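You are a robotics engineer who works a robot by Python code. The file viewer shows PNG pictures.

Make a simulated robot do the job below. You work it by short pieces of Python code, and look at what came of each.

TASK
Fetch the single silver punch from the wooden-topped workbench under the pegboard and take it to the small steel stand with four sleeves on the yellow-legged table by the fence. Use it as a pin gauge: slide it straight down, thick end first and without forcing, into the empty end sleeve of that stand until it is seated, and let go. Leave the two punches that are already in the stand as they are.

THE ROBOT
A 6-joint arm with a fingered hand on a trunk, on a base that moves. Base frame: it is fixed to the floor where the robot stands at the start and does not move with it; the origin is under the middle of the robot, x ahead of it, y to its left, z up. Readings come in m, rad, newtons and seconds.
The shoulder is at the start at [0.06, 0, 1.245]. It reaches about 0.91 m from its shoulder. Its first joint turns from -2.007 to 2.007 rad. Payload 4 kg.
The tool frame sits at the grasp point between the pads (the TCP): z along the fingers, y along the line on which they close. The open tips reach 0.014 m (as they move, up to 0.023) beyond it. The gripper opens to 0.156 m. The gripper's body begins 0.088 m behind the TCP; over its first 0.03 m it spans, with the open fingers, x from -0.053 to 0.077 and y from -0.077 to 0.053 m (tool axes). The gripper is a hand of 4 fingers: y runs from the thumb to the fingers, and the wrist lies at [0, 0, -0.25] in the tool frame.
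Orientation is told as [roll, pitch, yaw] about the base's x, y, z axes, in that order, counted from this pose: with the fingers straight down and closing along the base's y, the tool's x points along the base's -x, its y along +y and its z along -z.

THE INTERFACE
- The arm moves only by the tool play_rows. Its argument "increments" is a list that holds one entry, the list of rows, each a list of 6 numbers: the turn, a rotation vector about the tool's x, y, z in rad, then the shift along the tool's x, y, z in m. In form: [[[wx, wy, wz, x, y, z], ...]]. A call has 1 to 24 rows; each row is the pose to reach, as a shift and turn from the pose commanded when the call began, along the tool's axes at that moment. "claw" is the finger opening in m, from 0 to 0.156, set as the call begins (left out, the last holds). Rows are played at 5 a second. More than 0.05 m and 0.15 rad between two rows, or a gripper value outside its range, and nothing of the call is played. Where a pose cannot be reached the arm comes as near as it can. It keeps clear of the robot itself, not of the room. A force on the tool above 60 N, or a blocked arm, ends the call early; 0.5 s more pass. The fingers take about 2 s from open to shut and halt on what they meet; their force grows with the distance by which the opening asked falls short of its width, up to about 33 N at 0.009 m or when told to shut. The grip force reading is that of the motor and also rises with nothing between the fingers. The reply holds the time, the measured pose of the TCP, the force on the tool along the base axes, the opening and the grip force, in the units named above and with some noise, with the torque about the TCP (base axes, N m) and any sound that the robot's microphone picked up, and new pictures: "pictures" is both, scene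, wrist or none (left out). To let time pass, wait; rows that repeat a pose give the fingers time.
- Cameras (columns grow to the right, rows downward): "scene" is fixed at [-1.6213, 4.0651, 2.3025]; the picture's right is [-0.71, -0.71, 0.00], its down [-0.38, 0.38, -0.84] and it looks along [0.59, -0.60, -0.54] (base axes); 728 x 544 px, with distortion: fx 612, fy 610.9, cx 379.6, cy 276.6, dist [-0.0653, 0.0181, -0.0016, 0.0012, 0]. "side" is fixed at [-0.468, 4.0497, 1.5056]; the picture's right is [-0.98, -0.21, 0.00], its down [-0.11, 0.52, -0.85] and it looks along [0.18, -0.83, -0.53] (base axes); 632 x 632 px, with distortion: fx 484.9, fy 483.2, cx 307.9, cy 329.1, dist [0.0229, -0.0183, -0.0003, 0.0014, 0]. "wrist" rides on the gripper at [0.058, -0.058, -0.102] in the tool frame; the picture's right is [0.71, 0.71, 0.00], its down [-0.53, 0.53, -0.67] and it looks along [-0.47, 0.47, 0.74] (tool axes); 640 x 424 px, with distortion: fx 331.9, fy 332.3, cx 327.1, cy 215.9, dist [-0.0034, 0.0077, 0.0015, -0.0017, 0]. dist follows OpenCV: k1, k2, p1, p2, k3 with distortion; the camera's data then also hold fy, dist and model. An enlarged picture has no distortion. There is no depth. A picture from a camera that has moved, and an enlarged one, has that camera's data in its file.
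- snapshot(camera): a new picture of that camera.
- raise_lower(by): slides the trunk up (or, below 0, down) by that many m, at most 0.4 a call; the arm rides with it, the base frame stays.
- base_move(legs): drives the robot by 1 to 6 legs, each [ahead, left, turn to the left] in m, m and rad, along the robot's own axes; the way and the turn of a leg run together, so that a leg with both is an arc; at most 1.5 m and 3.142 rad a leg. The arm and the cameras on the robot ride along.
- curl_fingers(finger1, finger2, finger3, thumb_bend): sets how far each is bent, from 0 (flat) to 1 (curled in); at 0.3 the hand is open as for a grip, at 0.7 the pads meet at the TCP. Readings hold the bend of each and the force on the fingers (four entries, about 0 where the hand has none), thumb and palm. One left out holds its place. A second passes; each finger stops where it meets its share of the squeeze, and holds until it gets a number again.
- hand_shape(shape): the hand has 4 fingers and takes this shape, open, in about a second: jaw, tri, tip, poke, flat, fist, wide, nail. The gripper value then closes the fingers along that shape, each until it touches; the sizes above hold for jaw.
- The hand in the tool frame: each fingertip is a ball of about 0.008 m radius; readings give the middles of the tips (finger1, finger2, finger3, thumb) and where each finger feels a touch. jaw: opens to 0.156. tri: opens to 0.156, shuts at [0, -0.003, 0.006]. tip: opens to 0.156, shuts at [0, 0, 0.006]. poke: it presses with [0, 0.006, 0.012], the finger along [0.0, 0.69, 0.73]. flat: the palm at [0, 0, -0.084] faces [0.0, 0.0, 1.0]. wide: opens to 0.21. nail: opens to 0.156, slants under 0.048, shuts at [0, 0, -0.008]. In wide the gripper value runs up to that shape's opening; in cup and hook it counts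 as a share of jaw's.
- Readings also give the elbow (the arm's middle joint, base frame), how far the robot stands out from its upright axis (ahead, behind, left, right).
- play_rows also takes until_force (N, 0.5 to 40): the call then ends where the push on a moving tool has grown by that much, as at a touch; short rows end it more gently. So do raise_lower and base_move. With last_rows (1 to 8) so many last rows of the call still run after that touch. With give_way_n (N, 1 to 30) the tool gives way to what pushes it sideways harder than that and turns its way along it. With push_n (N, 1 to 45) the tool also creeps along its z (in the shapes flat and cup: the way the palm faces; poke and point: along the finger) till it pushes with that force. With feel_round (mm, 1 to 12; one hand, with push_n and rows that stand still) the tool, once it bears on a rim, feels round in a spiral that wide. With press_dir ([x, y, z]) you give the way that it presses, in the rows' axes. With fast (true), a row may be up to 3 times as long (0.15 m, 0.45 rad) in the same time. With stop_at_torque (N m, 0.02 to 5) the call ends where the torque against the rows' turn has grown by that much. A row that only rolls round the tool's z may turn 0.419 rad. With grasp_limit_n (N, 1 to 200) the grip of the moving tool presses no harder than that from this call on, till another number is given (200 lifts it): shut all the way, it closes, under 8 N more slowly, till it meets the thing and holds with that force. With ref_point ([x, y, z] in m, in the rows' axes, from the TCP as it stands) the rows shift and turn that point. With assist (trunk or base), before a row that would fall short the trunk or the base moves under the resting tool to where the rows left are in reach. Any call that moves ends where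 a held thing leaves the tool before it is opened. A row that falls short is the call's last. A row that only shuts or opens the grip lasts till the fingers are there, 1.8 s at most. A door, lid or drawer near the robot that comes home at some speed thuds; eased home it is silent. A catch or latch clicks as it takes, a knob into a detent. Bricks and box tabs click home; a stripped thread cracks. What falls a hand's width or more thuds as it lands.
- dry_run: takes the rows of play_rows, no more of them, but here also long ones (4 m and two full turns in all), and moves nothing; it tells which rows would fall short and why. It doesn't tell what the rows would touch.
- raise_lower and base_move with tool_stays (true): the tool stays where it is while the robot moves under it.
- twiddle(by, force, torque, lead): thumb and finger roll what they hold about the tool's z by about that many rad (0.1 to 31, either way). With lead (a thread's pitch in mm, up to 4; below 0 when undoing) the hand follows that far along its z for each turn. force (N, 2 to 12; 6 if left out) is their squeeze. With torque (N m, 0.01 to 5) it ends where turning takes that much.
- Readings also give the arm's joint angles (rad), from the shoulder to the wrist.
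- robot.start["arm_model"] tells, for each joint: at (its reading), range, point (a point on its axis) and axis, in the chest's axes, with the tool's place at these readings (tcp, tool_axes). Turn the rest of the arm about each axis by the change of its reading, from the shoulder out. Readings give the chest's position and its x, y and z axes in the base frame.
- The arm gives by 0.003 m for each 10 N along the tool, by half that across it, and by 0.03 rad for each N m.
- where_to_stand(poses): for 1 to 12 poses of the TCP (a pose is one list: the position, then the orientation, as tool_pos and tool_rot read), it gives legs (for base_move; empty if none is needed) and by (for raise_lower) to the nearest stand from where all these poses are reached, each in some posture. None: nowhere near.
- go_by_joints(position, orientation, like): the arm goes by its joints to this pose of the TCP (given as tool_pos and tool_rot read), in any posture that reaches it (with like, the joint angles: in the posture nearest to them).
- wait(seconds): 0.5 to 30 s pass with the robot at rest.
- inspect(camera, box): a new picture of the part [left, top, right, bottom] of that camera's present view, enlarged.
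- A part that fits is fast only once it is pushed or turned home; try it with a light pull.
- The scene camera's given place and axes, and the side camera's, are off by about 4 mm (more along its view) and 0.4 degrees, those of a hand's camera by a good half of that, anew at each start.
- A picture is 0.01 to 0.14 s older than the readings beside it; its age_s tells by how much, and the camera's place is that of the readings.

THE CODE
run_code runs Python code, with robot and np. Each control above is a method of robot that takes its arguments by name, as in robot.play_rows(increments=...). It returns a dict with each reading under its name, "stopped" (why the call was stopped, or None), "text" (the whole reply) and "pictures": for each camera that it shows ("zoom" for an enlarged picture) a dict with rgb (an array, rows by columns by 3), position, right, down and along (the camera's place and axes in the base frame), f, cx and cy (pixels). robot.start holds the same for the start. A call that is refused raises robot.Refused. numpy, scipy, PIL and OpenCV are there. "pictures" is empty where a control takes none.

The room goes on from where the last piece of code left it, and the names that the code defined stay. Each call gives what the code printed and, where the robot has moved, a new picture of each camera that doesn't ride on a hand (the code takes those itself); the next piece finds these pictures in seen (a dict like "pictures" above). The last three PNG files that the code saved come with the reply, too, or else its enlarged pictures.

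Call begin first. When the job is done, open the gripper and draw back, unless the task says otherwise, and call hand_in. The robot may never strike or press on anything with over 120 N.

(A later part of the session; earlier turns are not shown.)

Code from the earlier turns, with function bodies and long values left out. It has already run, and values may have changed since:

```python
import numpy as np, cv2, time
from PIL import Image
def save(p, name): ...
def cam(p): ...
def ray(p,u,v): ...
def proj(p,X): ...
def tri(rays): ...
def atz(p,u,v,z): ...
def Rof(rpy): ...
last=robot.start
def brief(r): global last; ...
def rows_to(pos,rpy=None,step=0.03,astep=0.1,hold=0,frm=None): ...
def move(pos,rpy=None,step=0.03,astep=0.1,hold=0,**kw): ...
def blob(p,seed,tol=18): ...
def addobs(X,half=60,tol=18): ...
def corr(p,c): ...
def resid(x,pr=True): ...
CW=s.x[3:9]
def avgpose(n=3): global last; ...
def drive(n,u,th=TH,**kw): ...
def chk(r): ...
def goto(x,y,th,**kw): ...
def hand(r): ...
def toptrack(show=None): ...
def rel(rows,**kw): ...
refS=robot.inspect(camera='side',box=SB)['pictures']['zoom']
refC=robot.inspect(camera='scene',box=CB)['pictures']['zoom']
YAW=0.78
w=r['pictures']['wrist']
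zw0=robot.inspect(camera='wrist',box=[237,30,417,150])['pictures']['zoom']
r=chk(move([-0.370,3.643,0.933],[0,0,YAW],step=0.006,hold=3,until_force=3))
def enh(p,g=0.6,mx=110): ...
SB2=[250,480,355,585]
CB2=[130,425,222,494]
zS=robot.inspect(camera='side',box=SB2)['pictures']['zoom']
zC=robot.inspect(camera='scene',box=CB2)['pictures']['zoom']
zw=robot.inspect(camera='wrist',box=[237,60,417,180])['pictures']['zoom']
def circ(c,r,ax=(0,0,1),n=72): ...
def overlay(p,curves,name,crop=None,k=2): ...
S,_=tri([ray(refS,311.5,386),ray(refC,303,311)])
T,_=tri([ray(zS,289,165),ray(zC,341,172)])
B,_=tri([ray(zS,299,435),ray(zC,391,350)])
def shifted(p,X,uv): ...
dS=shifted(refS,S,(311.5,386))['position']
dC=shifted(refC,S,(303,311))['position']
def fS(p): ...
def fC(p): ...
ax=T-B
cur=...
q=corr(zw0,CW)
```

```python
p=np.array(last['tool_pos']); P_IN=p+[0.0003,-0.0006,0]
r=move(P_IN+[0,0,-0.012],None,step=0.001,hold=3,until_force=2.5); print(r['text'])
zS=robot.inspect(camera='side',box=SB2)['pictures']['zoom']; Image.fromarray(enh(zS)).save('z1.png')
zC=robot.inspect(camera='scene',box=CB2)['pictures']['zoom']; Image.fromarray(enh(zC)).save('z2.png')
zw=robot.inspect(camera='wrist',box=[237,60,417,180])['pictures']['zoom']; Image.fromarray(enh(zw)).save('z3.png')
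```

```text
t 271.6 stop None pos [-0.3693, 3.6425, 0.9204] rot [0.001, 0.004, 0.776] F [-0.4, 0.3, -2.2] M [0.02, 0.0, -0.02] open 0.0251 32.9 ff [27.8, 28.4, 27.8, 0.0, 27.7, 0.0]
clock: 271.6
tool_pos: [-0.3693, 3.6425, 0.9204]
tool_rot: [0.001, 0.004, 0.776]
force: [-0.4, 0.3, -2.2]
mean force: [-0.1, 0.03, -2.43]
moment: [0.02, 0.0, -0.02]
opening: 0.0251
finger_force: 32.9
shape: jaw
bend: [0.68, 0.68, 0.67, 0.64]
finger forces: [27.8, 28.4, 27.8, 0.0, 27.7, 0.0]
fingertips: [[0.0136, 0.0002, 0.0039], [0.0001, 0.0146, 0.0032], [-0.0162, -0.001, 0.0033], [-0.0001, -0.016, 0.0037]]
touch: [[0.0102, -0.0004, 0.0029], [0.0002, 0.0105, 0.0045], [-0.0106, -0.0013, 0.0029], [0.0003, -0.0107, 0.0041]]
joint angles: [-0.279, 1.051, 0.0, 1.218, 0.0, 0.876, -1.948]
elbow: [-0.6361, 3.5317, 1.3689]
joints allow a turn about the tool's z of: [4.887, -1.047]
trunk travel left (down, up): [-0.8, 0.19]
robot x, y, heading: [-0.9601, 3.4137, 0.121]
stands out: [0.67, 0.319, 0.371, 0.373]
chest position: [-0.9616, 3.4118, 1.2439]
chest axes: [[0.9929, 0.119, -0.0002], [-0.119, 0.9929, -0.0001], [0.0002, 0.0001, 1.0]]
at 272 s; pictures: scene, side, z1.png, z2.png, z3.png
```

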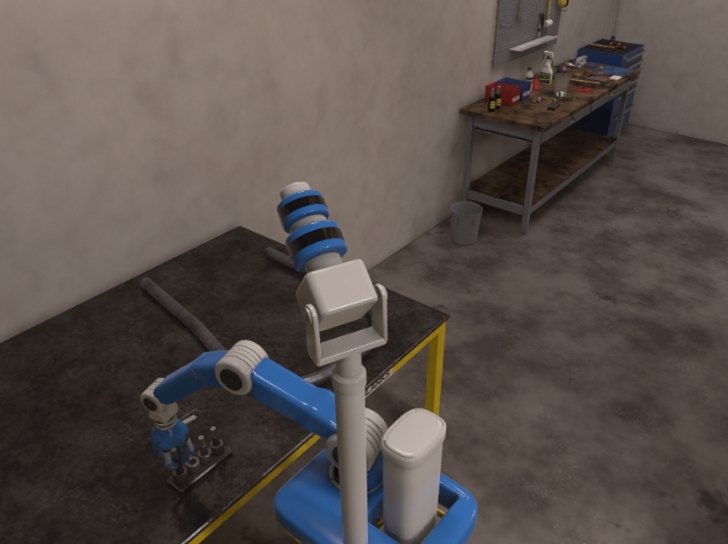

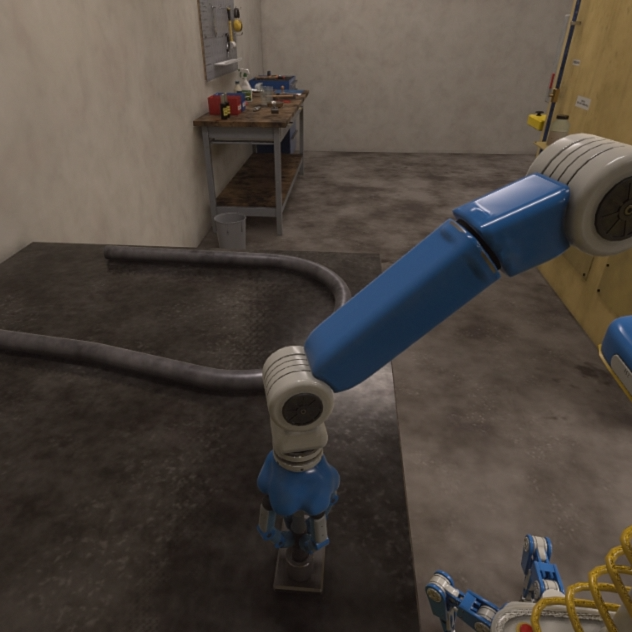

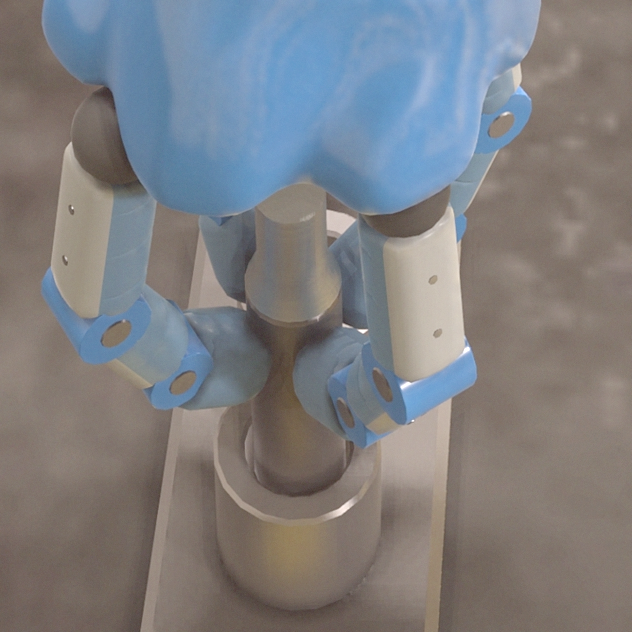

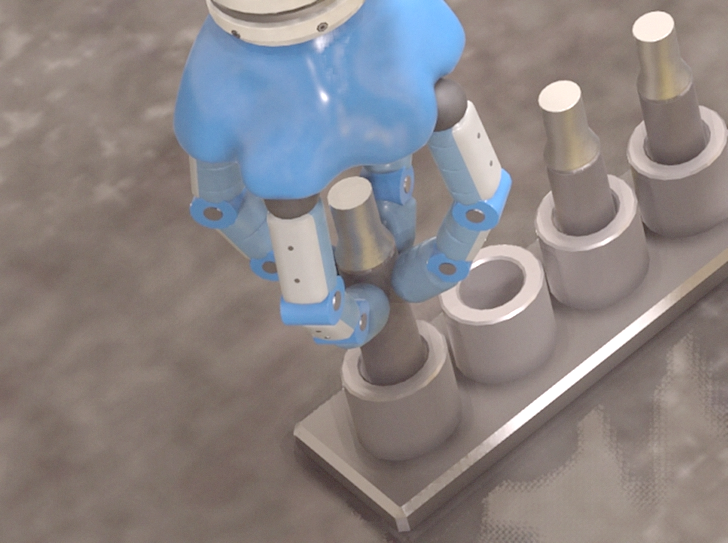

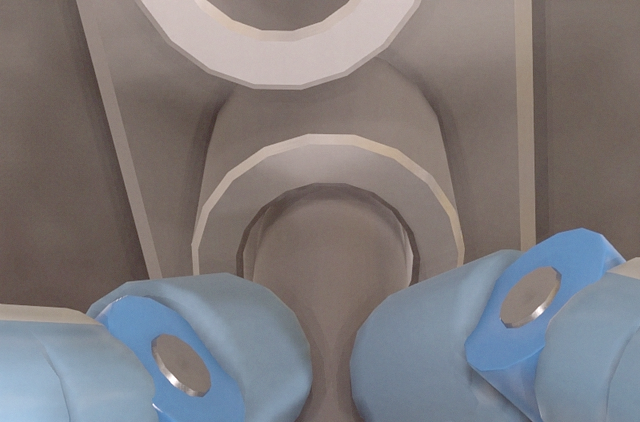

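```python
r=move([-0.3698,3.6427,0.899],None,step=0.0012,hold=3,until_force=2.5); print(r.get('mean force'))
if not r['stopped']:
    r=move([-0.3698,3.6427,0.8895],None,step=0.0005,hold=2,until_force=2.5); print(r['text'])
r=robot.wait(seconds=1.5); brief(r)
zS=robot.inspect(camera='side',box=SB2)['pictures']['zoom']; Image.fromarray(enh(zS)).save('z1.png')
zC=robot.inspect(camera='scene',box=CB2)['pictures']['zoom']; Image.fromarray(enh(zC)).save('z2.png')
```

```text
t 275.9 stop None pos [-0.37, 3.6421, 0.8992] rot [0.001, 0.004, 0.776] F [-0.2, 0.8, -1.7] M [0.03, -0.02, 0.03] open 0.0251 33.0 ff [27.8, 28.4, 27.8, 0.0, 27.7, 0.0]
[0.11, 0.14, -2.61]
t 279.4 stop stopped in row 15: the force on the tool changed by as much as was asked; the commanded pose now lies on the row's line, as far along as the tool got pos [-0.3683, 3.6435, 0.8942] rot [0.001, 0.004, 0.776] F [-0.8, 0.0, -2.1] M [-0.04, 0.0, -0.02] open 0.025 33.2 ff [27.8, 28.5, 27.1, 0.0, 27.9, 0.0]
clock: 279.4
tool_pos: [-0.3683, 3.6435, 0.8942]
tool_rot: [0.001, 0.004, 0.776]
force: [-0.8, 0.0, -2.1]
moment: [-0.04, 0.0, -0.02]
opening: 0.025
finger_force: 33.2
shape: jaw
bend: [0.68, 0.68, 0.67, 0.64]
finger forces: [27.8, 28.5, 27.1, 0.0, 27.9, 0.0]
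fingertips: [[0.0139, -0.0003, 0.0032], [0.0001, 0.0146, 0.0032], [-0.0159, -0.0013, 0.0044], [-0.0001, -0.016, 0.0037]]
touch: [[0.0098, -0.0001, 0.0031], [0.0007, 0.0108, 0.0032], [-0.0112, -0.0004, 0.0032], [-0.0003, -0.0109, 0.0045]]
joint angles: [-0.281, 1.108, 0.0, 1.19, 0.0, 0.845, -1.946]
elbow: [-0.629, 3.5326, 1.3493]
joints allow a turn about the tool's z of: [4.887, -1.047]
trunk travel left (down, up): [-0.8, 0.19]
robot x, y, heading: [-0.9601, 3.4137, 0.121]
stands out: [0.67, 0.319, 0.371, 0.373]
chest position: [-0.9618, 3.4118, 1.2439]
chest axes: [[0.9929, 0.119, 0.0], [-0.119, 0.9929, 0.0], [0.0, 0.0, 1.0]]
stopped in row 15: the force on the tool changed by as much as was asked; the commanded pose now lies on the row's line, as far along as the tool got
t 280.9 stop None pos [-0.3681, 3.6436, 0.8942] rot [0.001, 0.004, 0.776] F [-0.4, -0.1, -2.5] M [-0.02, 0.03, 0.01] open 0.025 32.6 ff [27.9, 28.5, 26.9, 0.0, 27.8, 0.1]
at 281 s; pictures: scene, side, z1.png, z2.png
```

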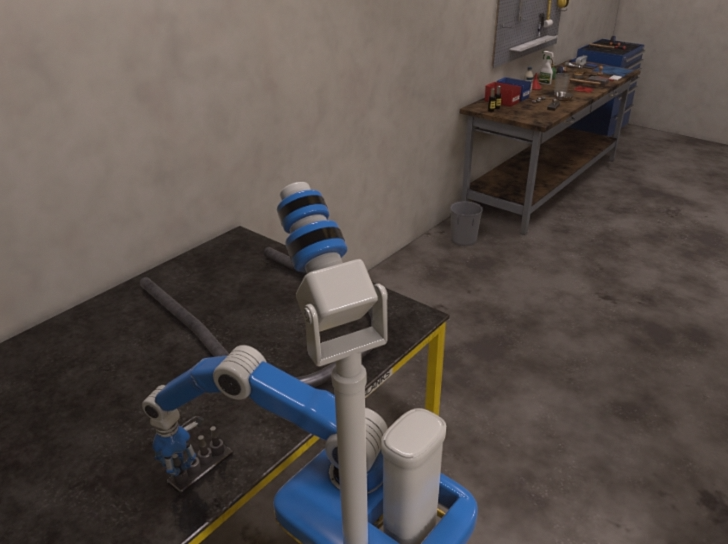

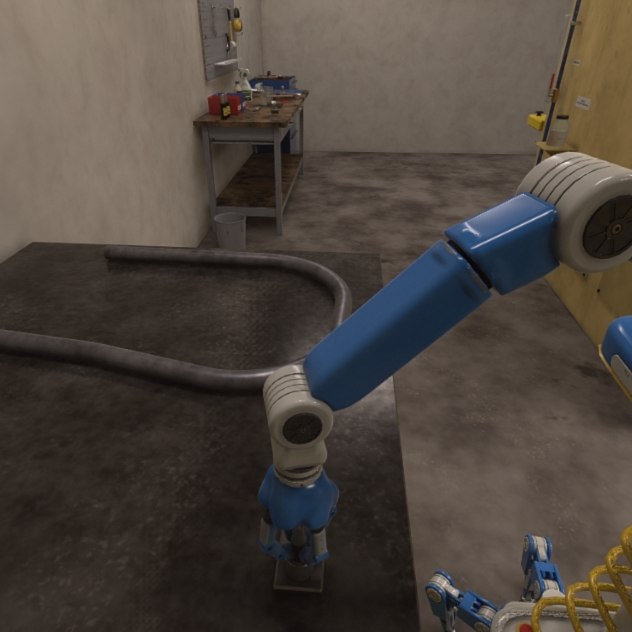

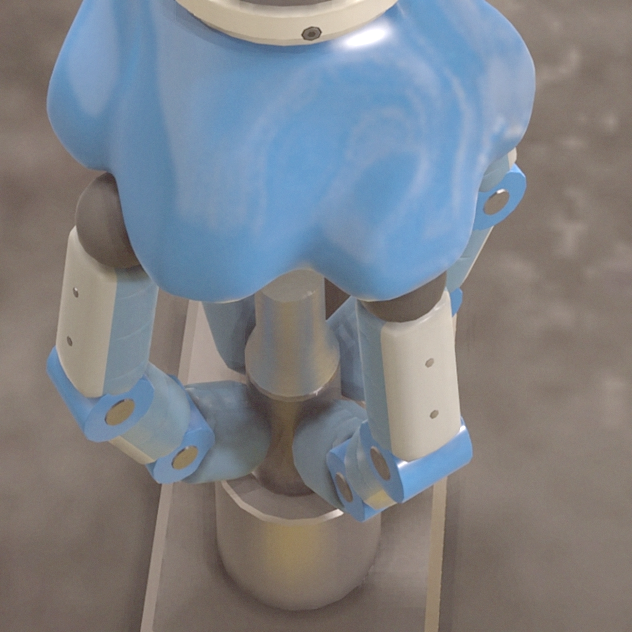

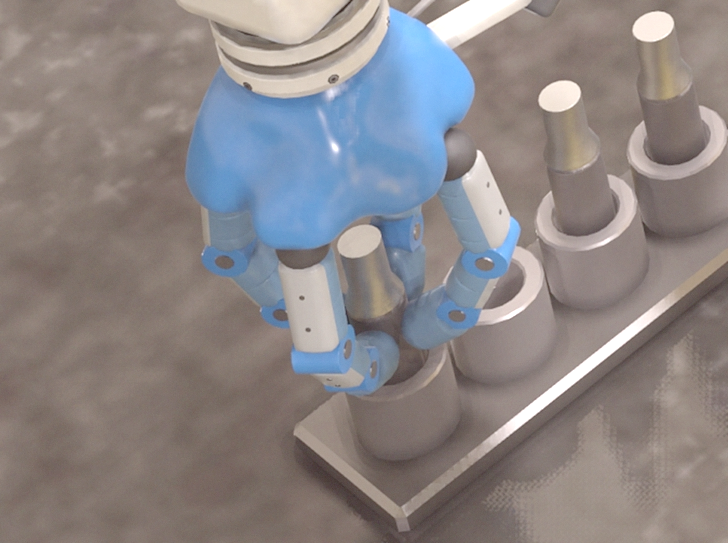

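```python
p=np.array(last['tool_pos'])
r=move(p+[-0.0008,-0.0005,-0.0009],None,step=0.0004,hold=4); print(r.get('mean force'))
r=robot.wait(seconds=1.5); brief(r)
zC=robot.inspect(camera='scene',box=CB2)['pictures']['zoom']
e=blob(zC,(359,241),10); print(e)
o,d=ray(fC(zC),*e[0]); t=((S[:2]-o[:2])@d[:2])/(d[:2]@d[:2]); print('top if on sleeve axis',o+t*d)
```

```text
t 282.5 stop None pos [-0.3708, 3.6426, 0.8932] rot [0.0, 0.0, 0.776] F [0.9, 0.6, 0.4] M [-0.02, -0.03, -0.02] open 0.025 32.9 ff [27.6, 28.4, 27.4, 0.0, 28.2, 0.0]
[0.9, 0.98, 0.02]
t 284.0 stop None pos [-0.3708, 3.6426, 0.8932] rot [0.0, 0.0, 0.776] F [0.6, 0.4, 0.6] M [0.03, -0.01, -0.02] open 0.025 32.6 ff [27.6, 28.5, 27.4, 0.0, 28.1, 0.1]
((363.1938781738281, 243.3873291015625), (29.098472595214844, 43.52568817138672), 69.18717193603516)
top if on sleeve axis [-0.36994435  3.64295349  0.9269714 ]
at 284 s; pictures: scene, side, 167_zoom.png
```

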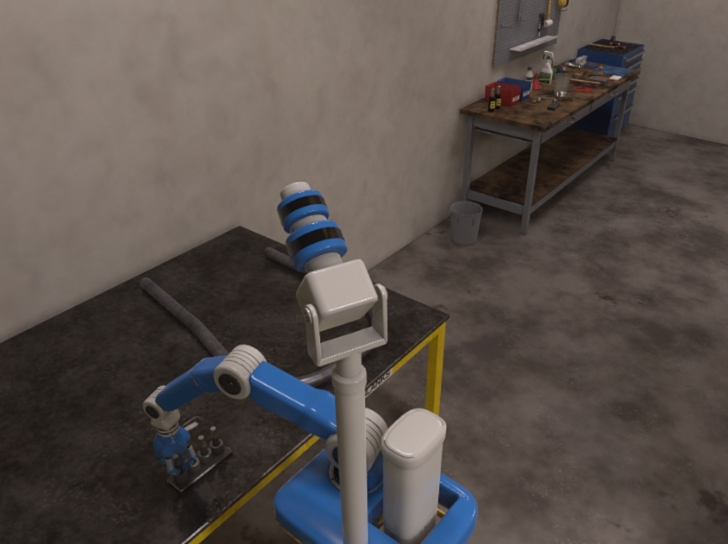

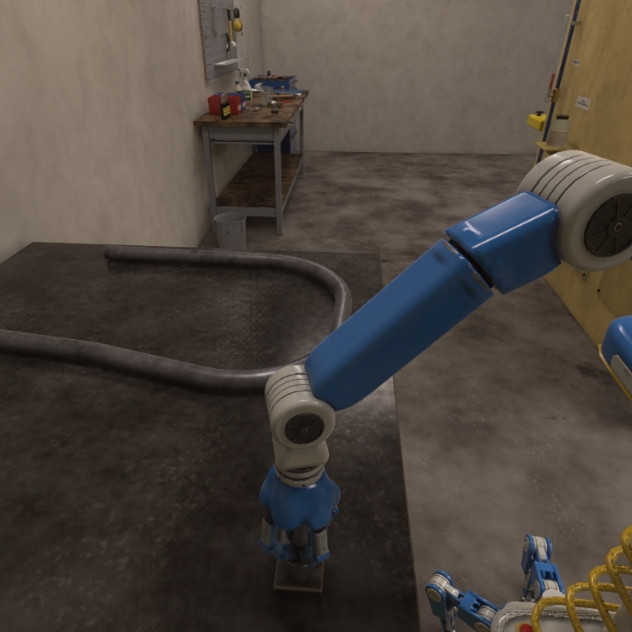

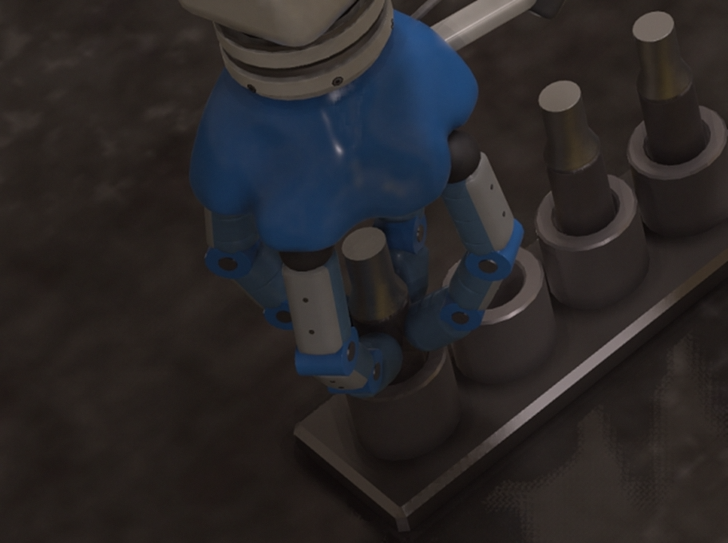

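```python
r=chk(rel([[0]*6]*6,claw=0.035)); hand(r)
r=chk(rel([[0]*6]*5,claw=0.055)); hand(r)
zC=robot.inspect(camera='scene',box=CB2)['pictures']['zoom']; Image.fromarray(enh(zC)).save('z2.png')
w=robot.snapshot(camera='wrist')['pictures']['wrist']; Image.fromarray(enh(w)).save('w0.png')
```

```text
t 286.2 stop None pos [-0.3711, 3.6434, 0.8928] rot [0.002, 0.002, 0.776] F [0.0, 0.7, 0.1] M [-0.01, -0.02, -0.01] open 0.0355 0.1 ff [0.0, 0.1, 0.0, 0.0, 0.1, 0.1]
  open 0.0355 ff [0.0, 0.1, 0.0, 0.0, 0.1, 0.1] bend [0.61, 0.61, 0.61, 0.61] 
  tips [[0.025, -0.0007, 0.006], [-0.0001, 0.0248, 0.0065], [-0.0247, 0.0, 0.0057], [-0.0005, -0.0248, 0.0055]] 
  touch None
t 287.8 stop None pos [-0.3712, 3.6434, 0.8928] rot [0.002, 0.002, 0.776] F [0.1, 0.5, 0.8] M [0.0, 0.0, 0.0] open 0.0556 0.2 ff [0.1, 0.0, 0.0, 0.0, 0.0, 0.1]
  open 0.0556 ff [0.1, 0.0, 0.0, 0.0, 0.0, 0.1] bend [0.56, 0.56, 0.56, 0.56] 
  tips [[0.0348, 0.0007, 0.0071], [-0.0005, 0.0361, 0.0064], [-0.035, -0.0004, 0.0068], [0.0002, -0.0355, 0.0061]] 
  touch None
at 288 s; pictures: scene, side, z2.png, w0.png
```

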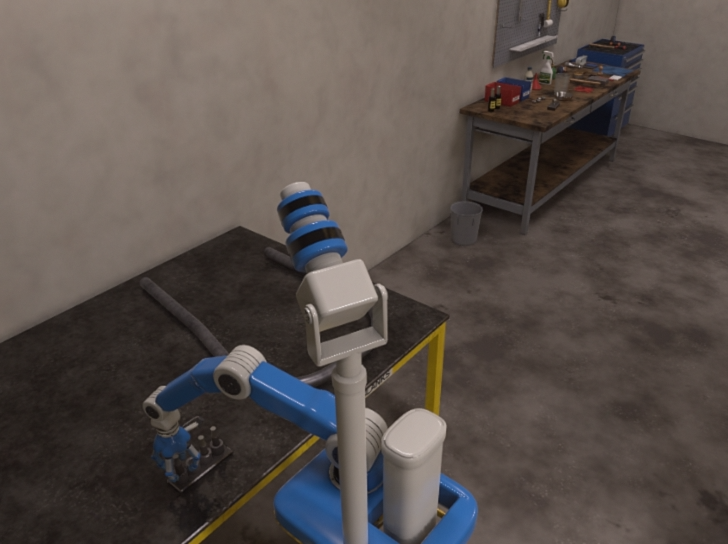

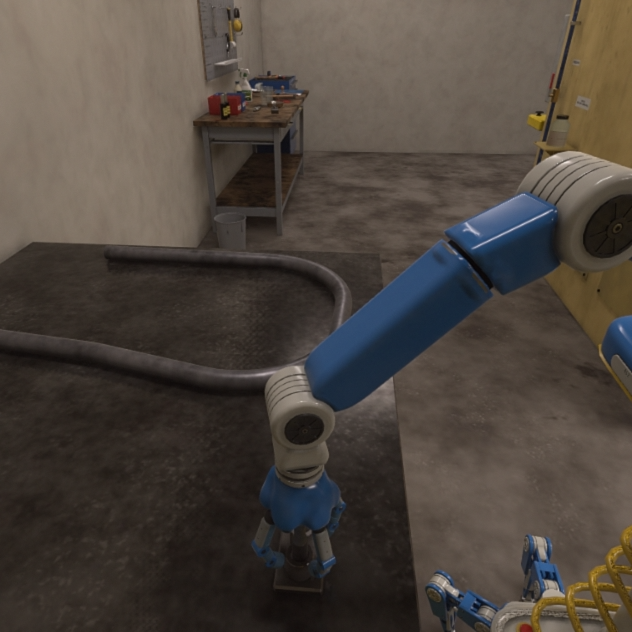

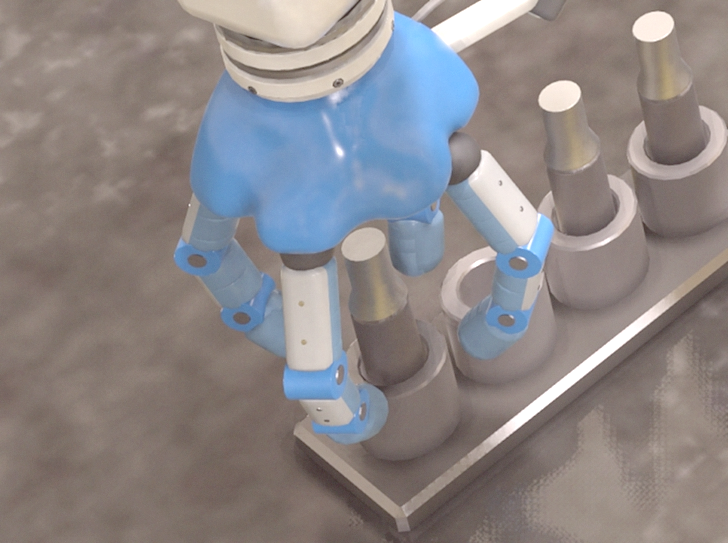

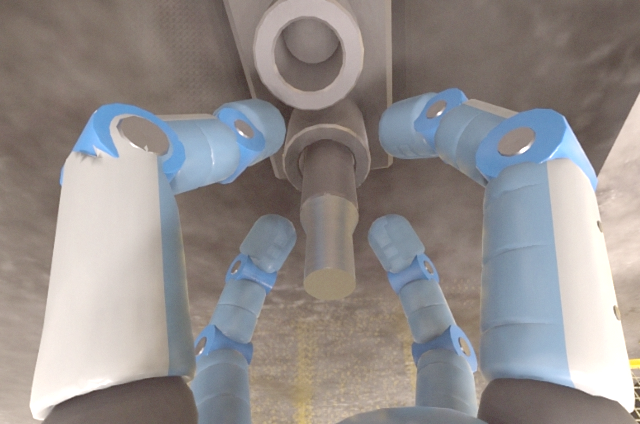

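```python
p=np.array(last['tool_pos'])
chk(move([p[0],p[1],0.97],None,step=0.008,until_force=4))
chk(move([p[0],p[1],1.08],None,step=0.025))
chk(move([-0.55,3.47,1.12],None,step=0.025,hold=2,claw=0.156))
brief(robot.wait(seconds=3))
f1=robot.inspect(camera='scene', box=[150,410,260,500])['pictures']['zoom']; save(f1,'z1.png')
f2=robot.inspect(camera='side', box=[230,430,390,600])['pictures']['zoom']; save(f2,'z2.png')
f3=robot.inspect(camera='scene', box=[470,30,650,165])['pictures']['zoom']; save(f3,'z3.png')
for n,X in [('new',[-0.370,3.643,0.928]),('p3',[-0.3587,3.5517,0.928]),('p4',[-0.3533,3.5064,0.928])]:
    a=blob(f1,proj(fC(f1),X)[0],10); b=blob(f2,proj(fS(f2),X)[0],10)
    print(n,np.round(a[0],1),np.round(b[0],1),tri([ray(f1,*a[0]),ray(f2,*b[0])])[0].round(4))
```

```text
t 291.3 stop None pos [-0.3705, 3.6437, 0.9702] rot [0.002, 0.002, 0.776] F [0.3, -0.2, 0.2] M [0.02, 0.01, 0.02] open 0.0556 0.1 ff [0.0, 0.0, 0.0, 0.0, 0.0, 0.0]
t 293.0 stop None pos [-0.3715, 3.6433, 1.0813] rot [0.002, 0.006, 0.775] F [0.2, -0.4, 0.1] M [-0.03, 0.01, 0.0] open 0.0556 0.0 ff [0.1, 0.1, 0.1, 0.0, 0.0, 0.0]
t 296.0 stop None pos [-0.5508, 3.4693, 1.1173] rot [0.002, 0.004, 0.775] F [-0.5, 0.5, 0.2] M [0.03, 0.0, -0.04] open 0.1549 0.1 ff [0.1, 0.0, 0.0, 0.0, 0.1, 0.0]
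t 299.0 stop None pos [-0.5521, 3.4699, 1.117] rot [0.002, 0.004, 0.775] F [0.1, 0.1, -0.1] M [0.02, -0.01, 0.02] open 0.1549 0.0 ff [0.1, 0.0, 0.1, 0.0, 0.0, 0.1]
new [191.8 278.6] [276.8 353.7] [-0.3708  3.6435  0.9276]
p3 [343.4 164.1] [296.8 155.8] [-0.3587  3.552   0.9283]
p4 [415.7 110.4] [306.3  72. ] [-0.3531  3.5064  0.9286]
at 299 s; pictures: scene, side, z1.png, z2.png, z3.png
```

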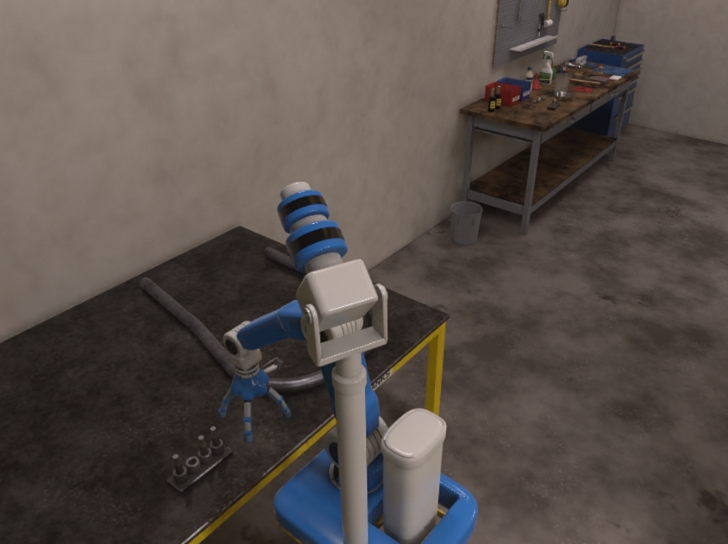

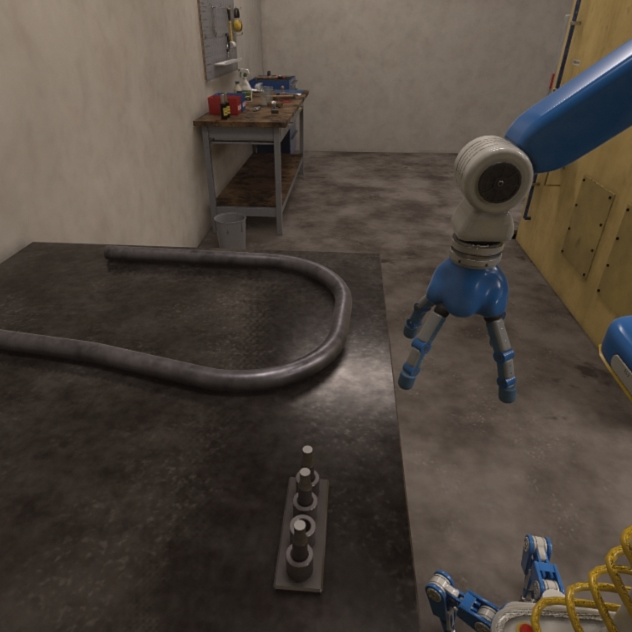

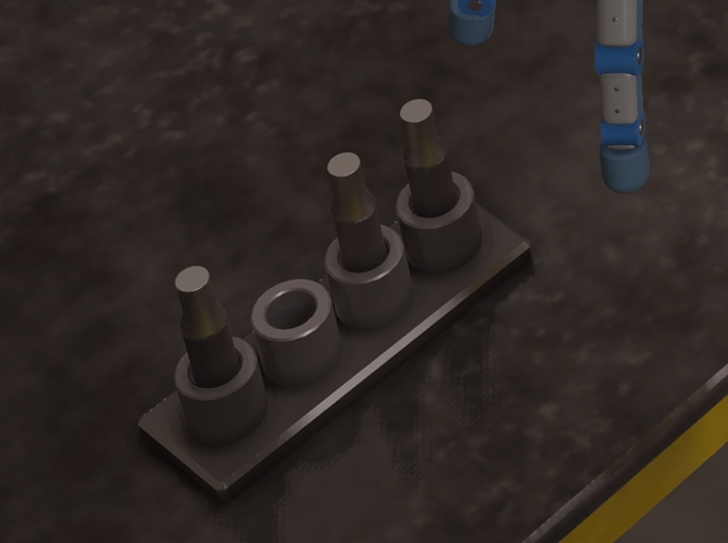

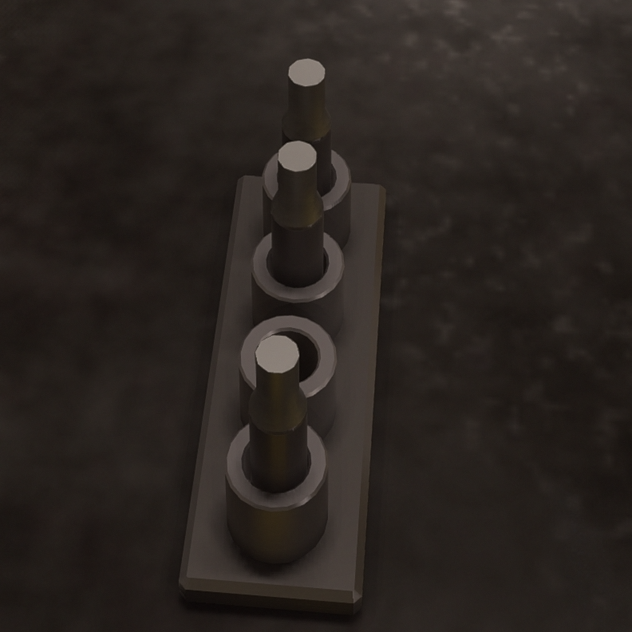

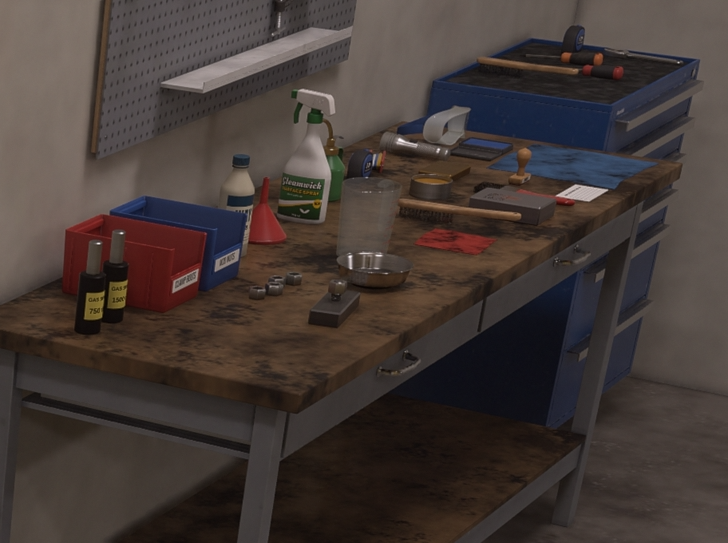

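Request:
hand_in()

```text
Handed in.
```

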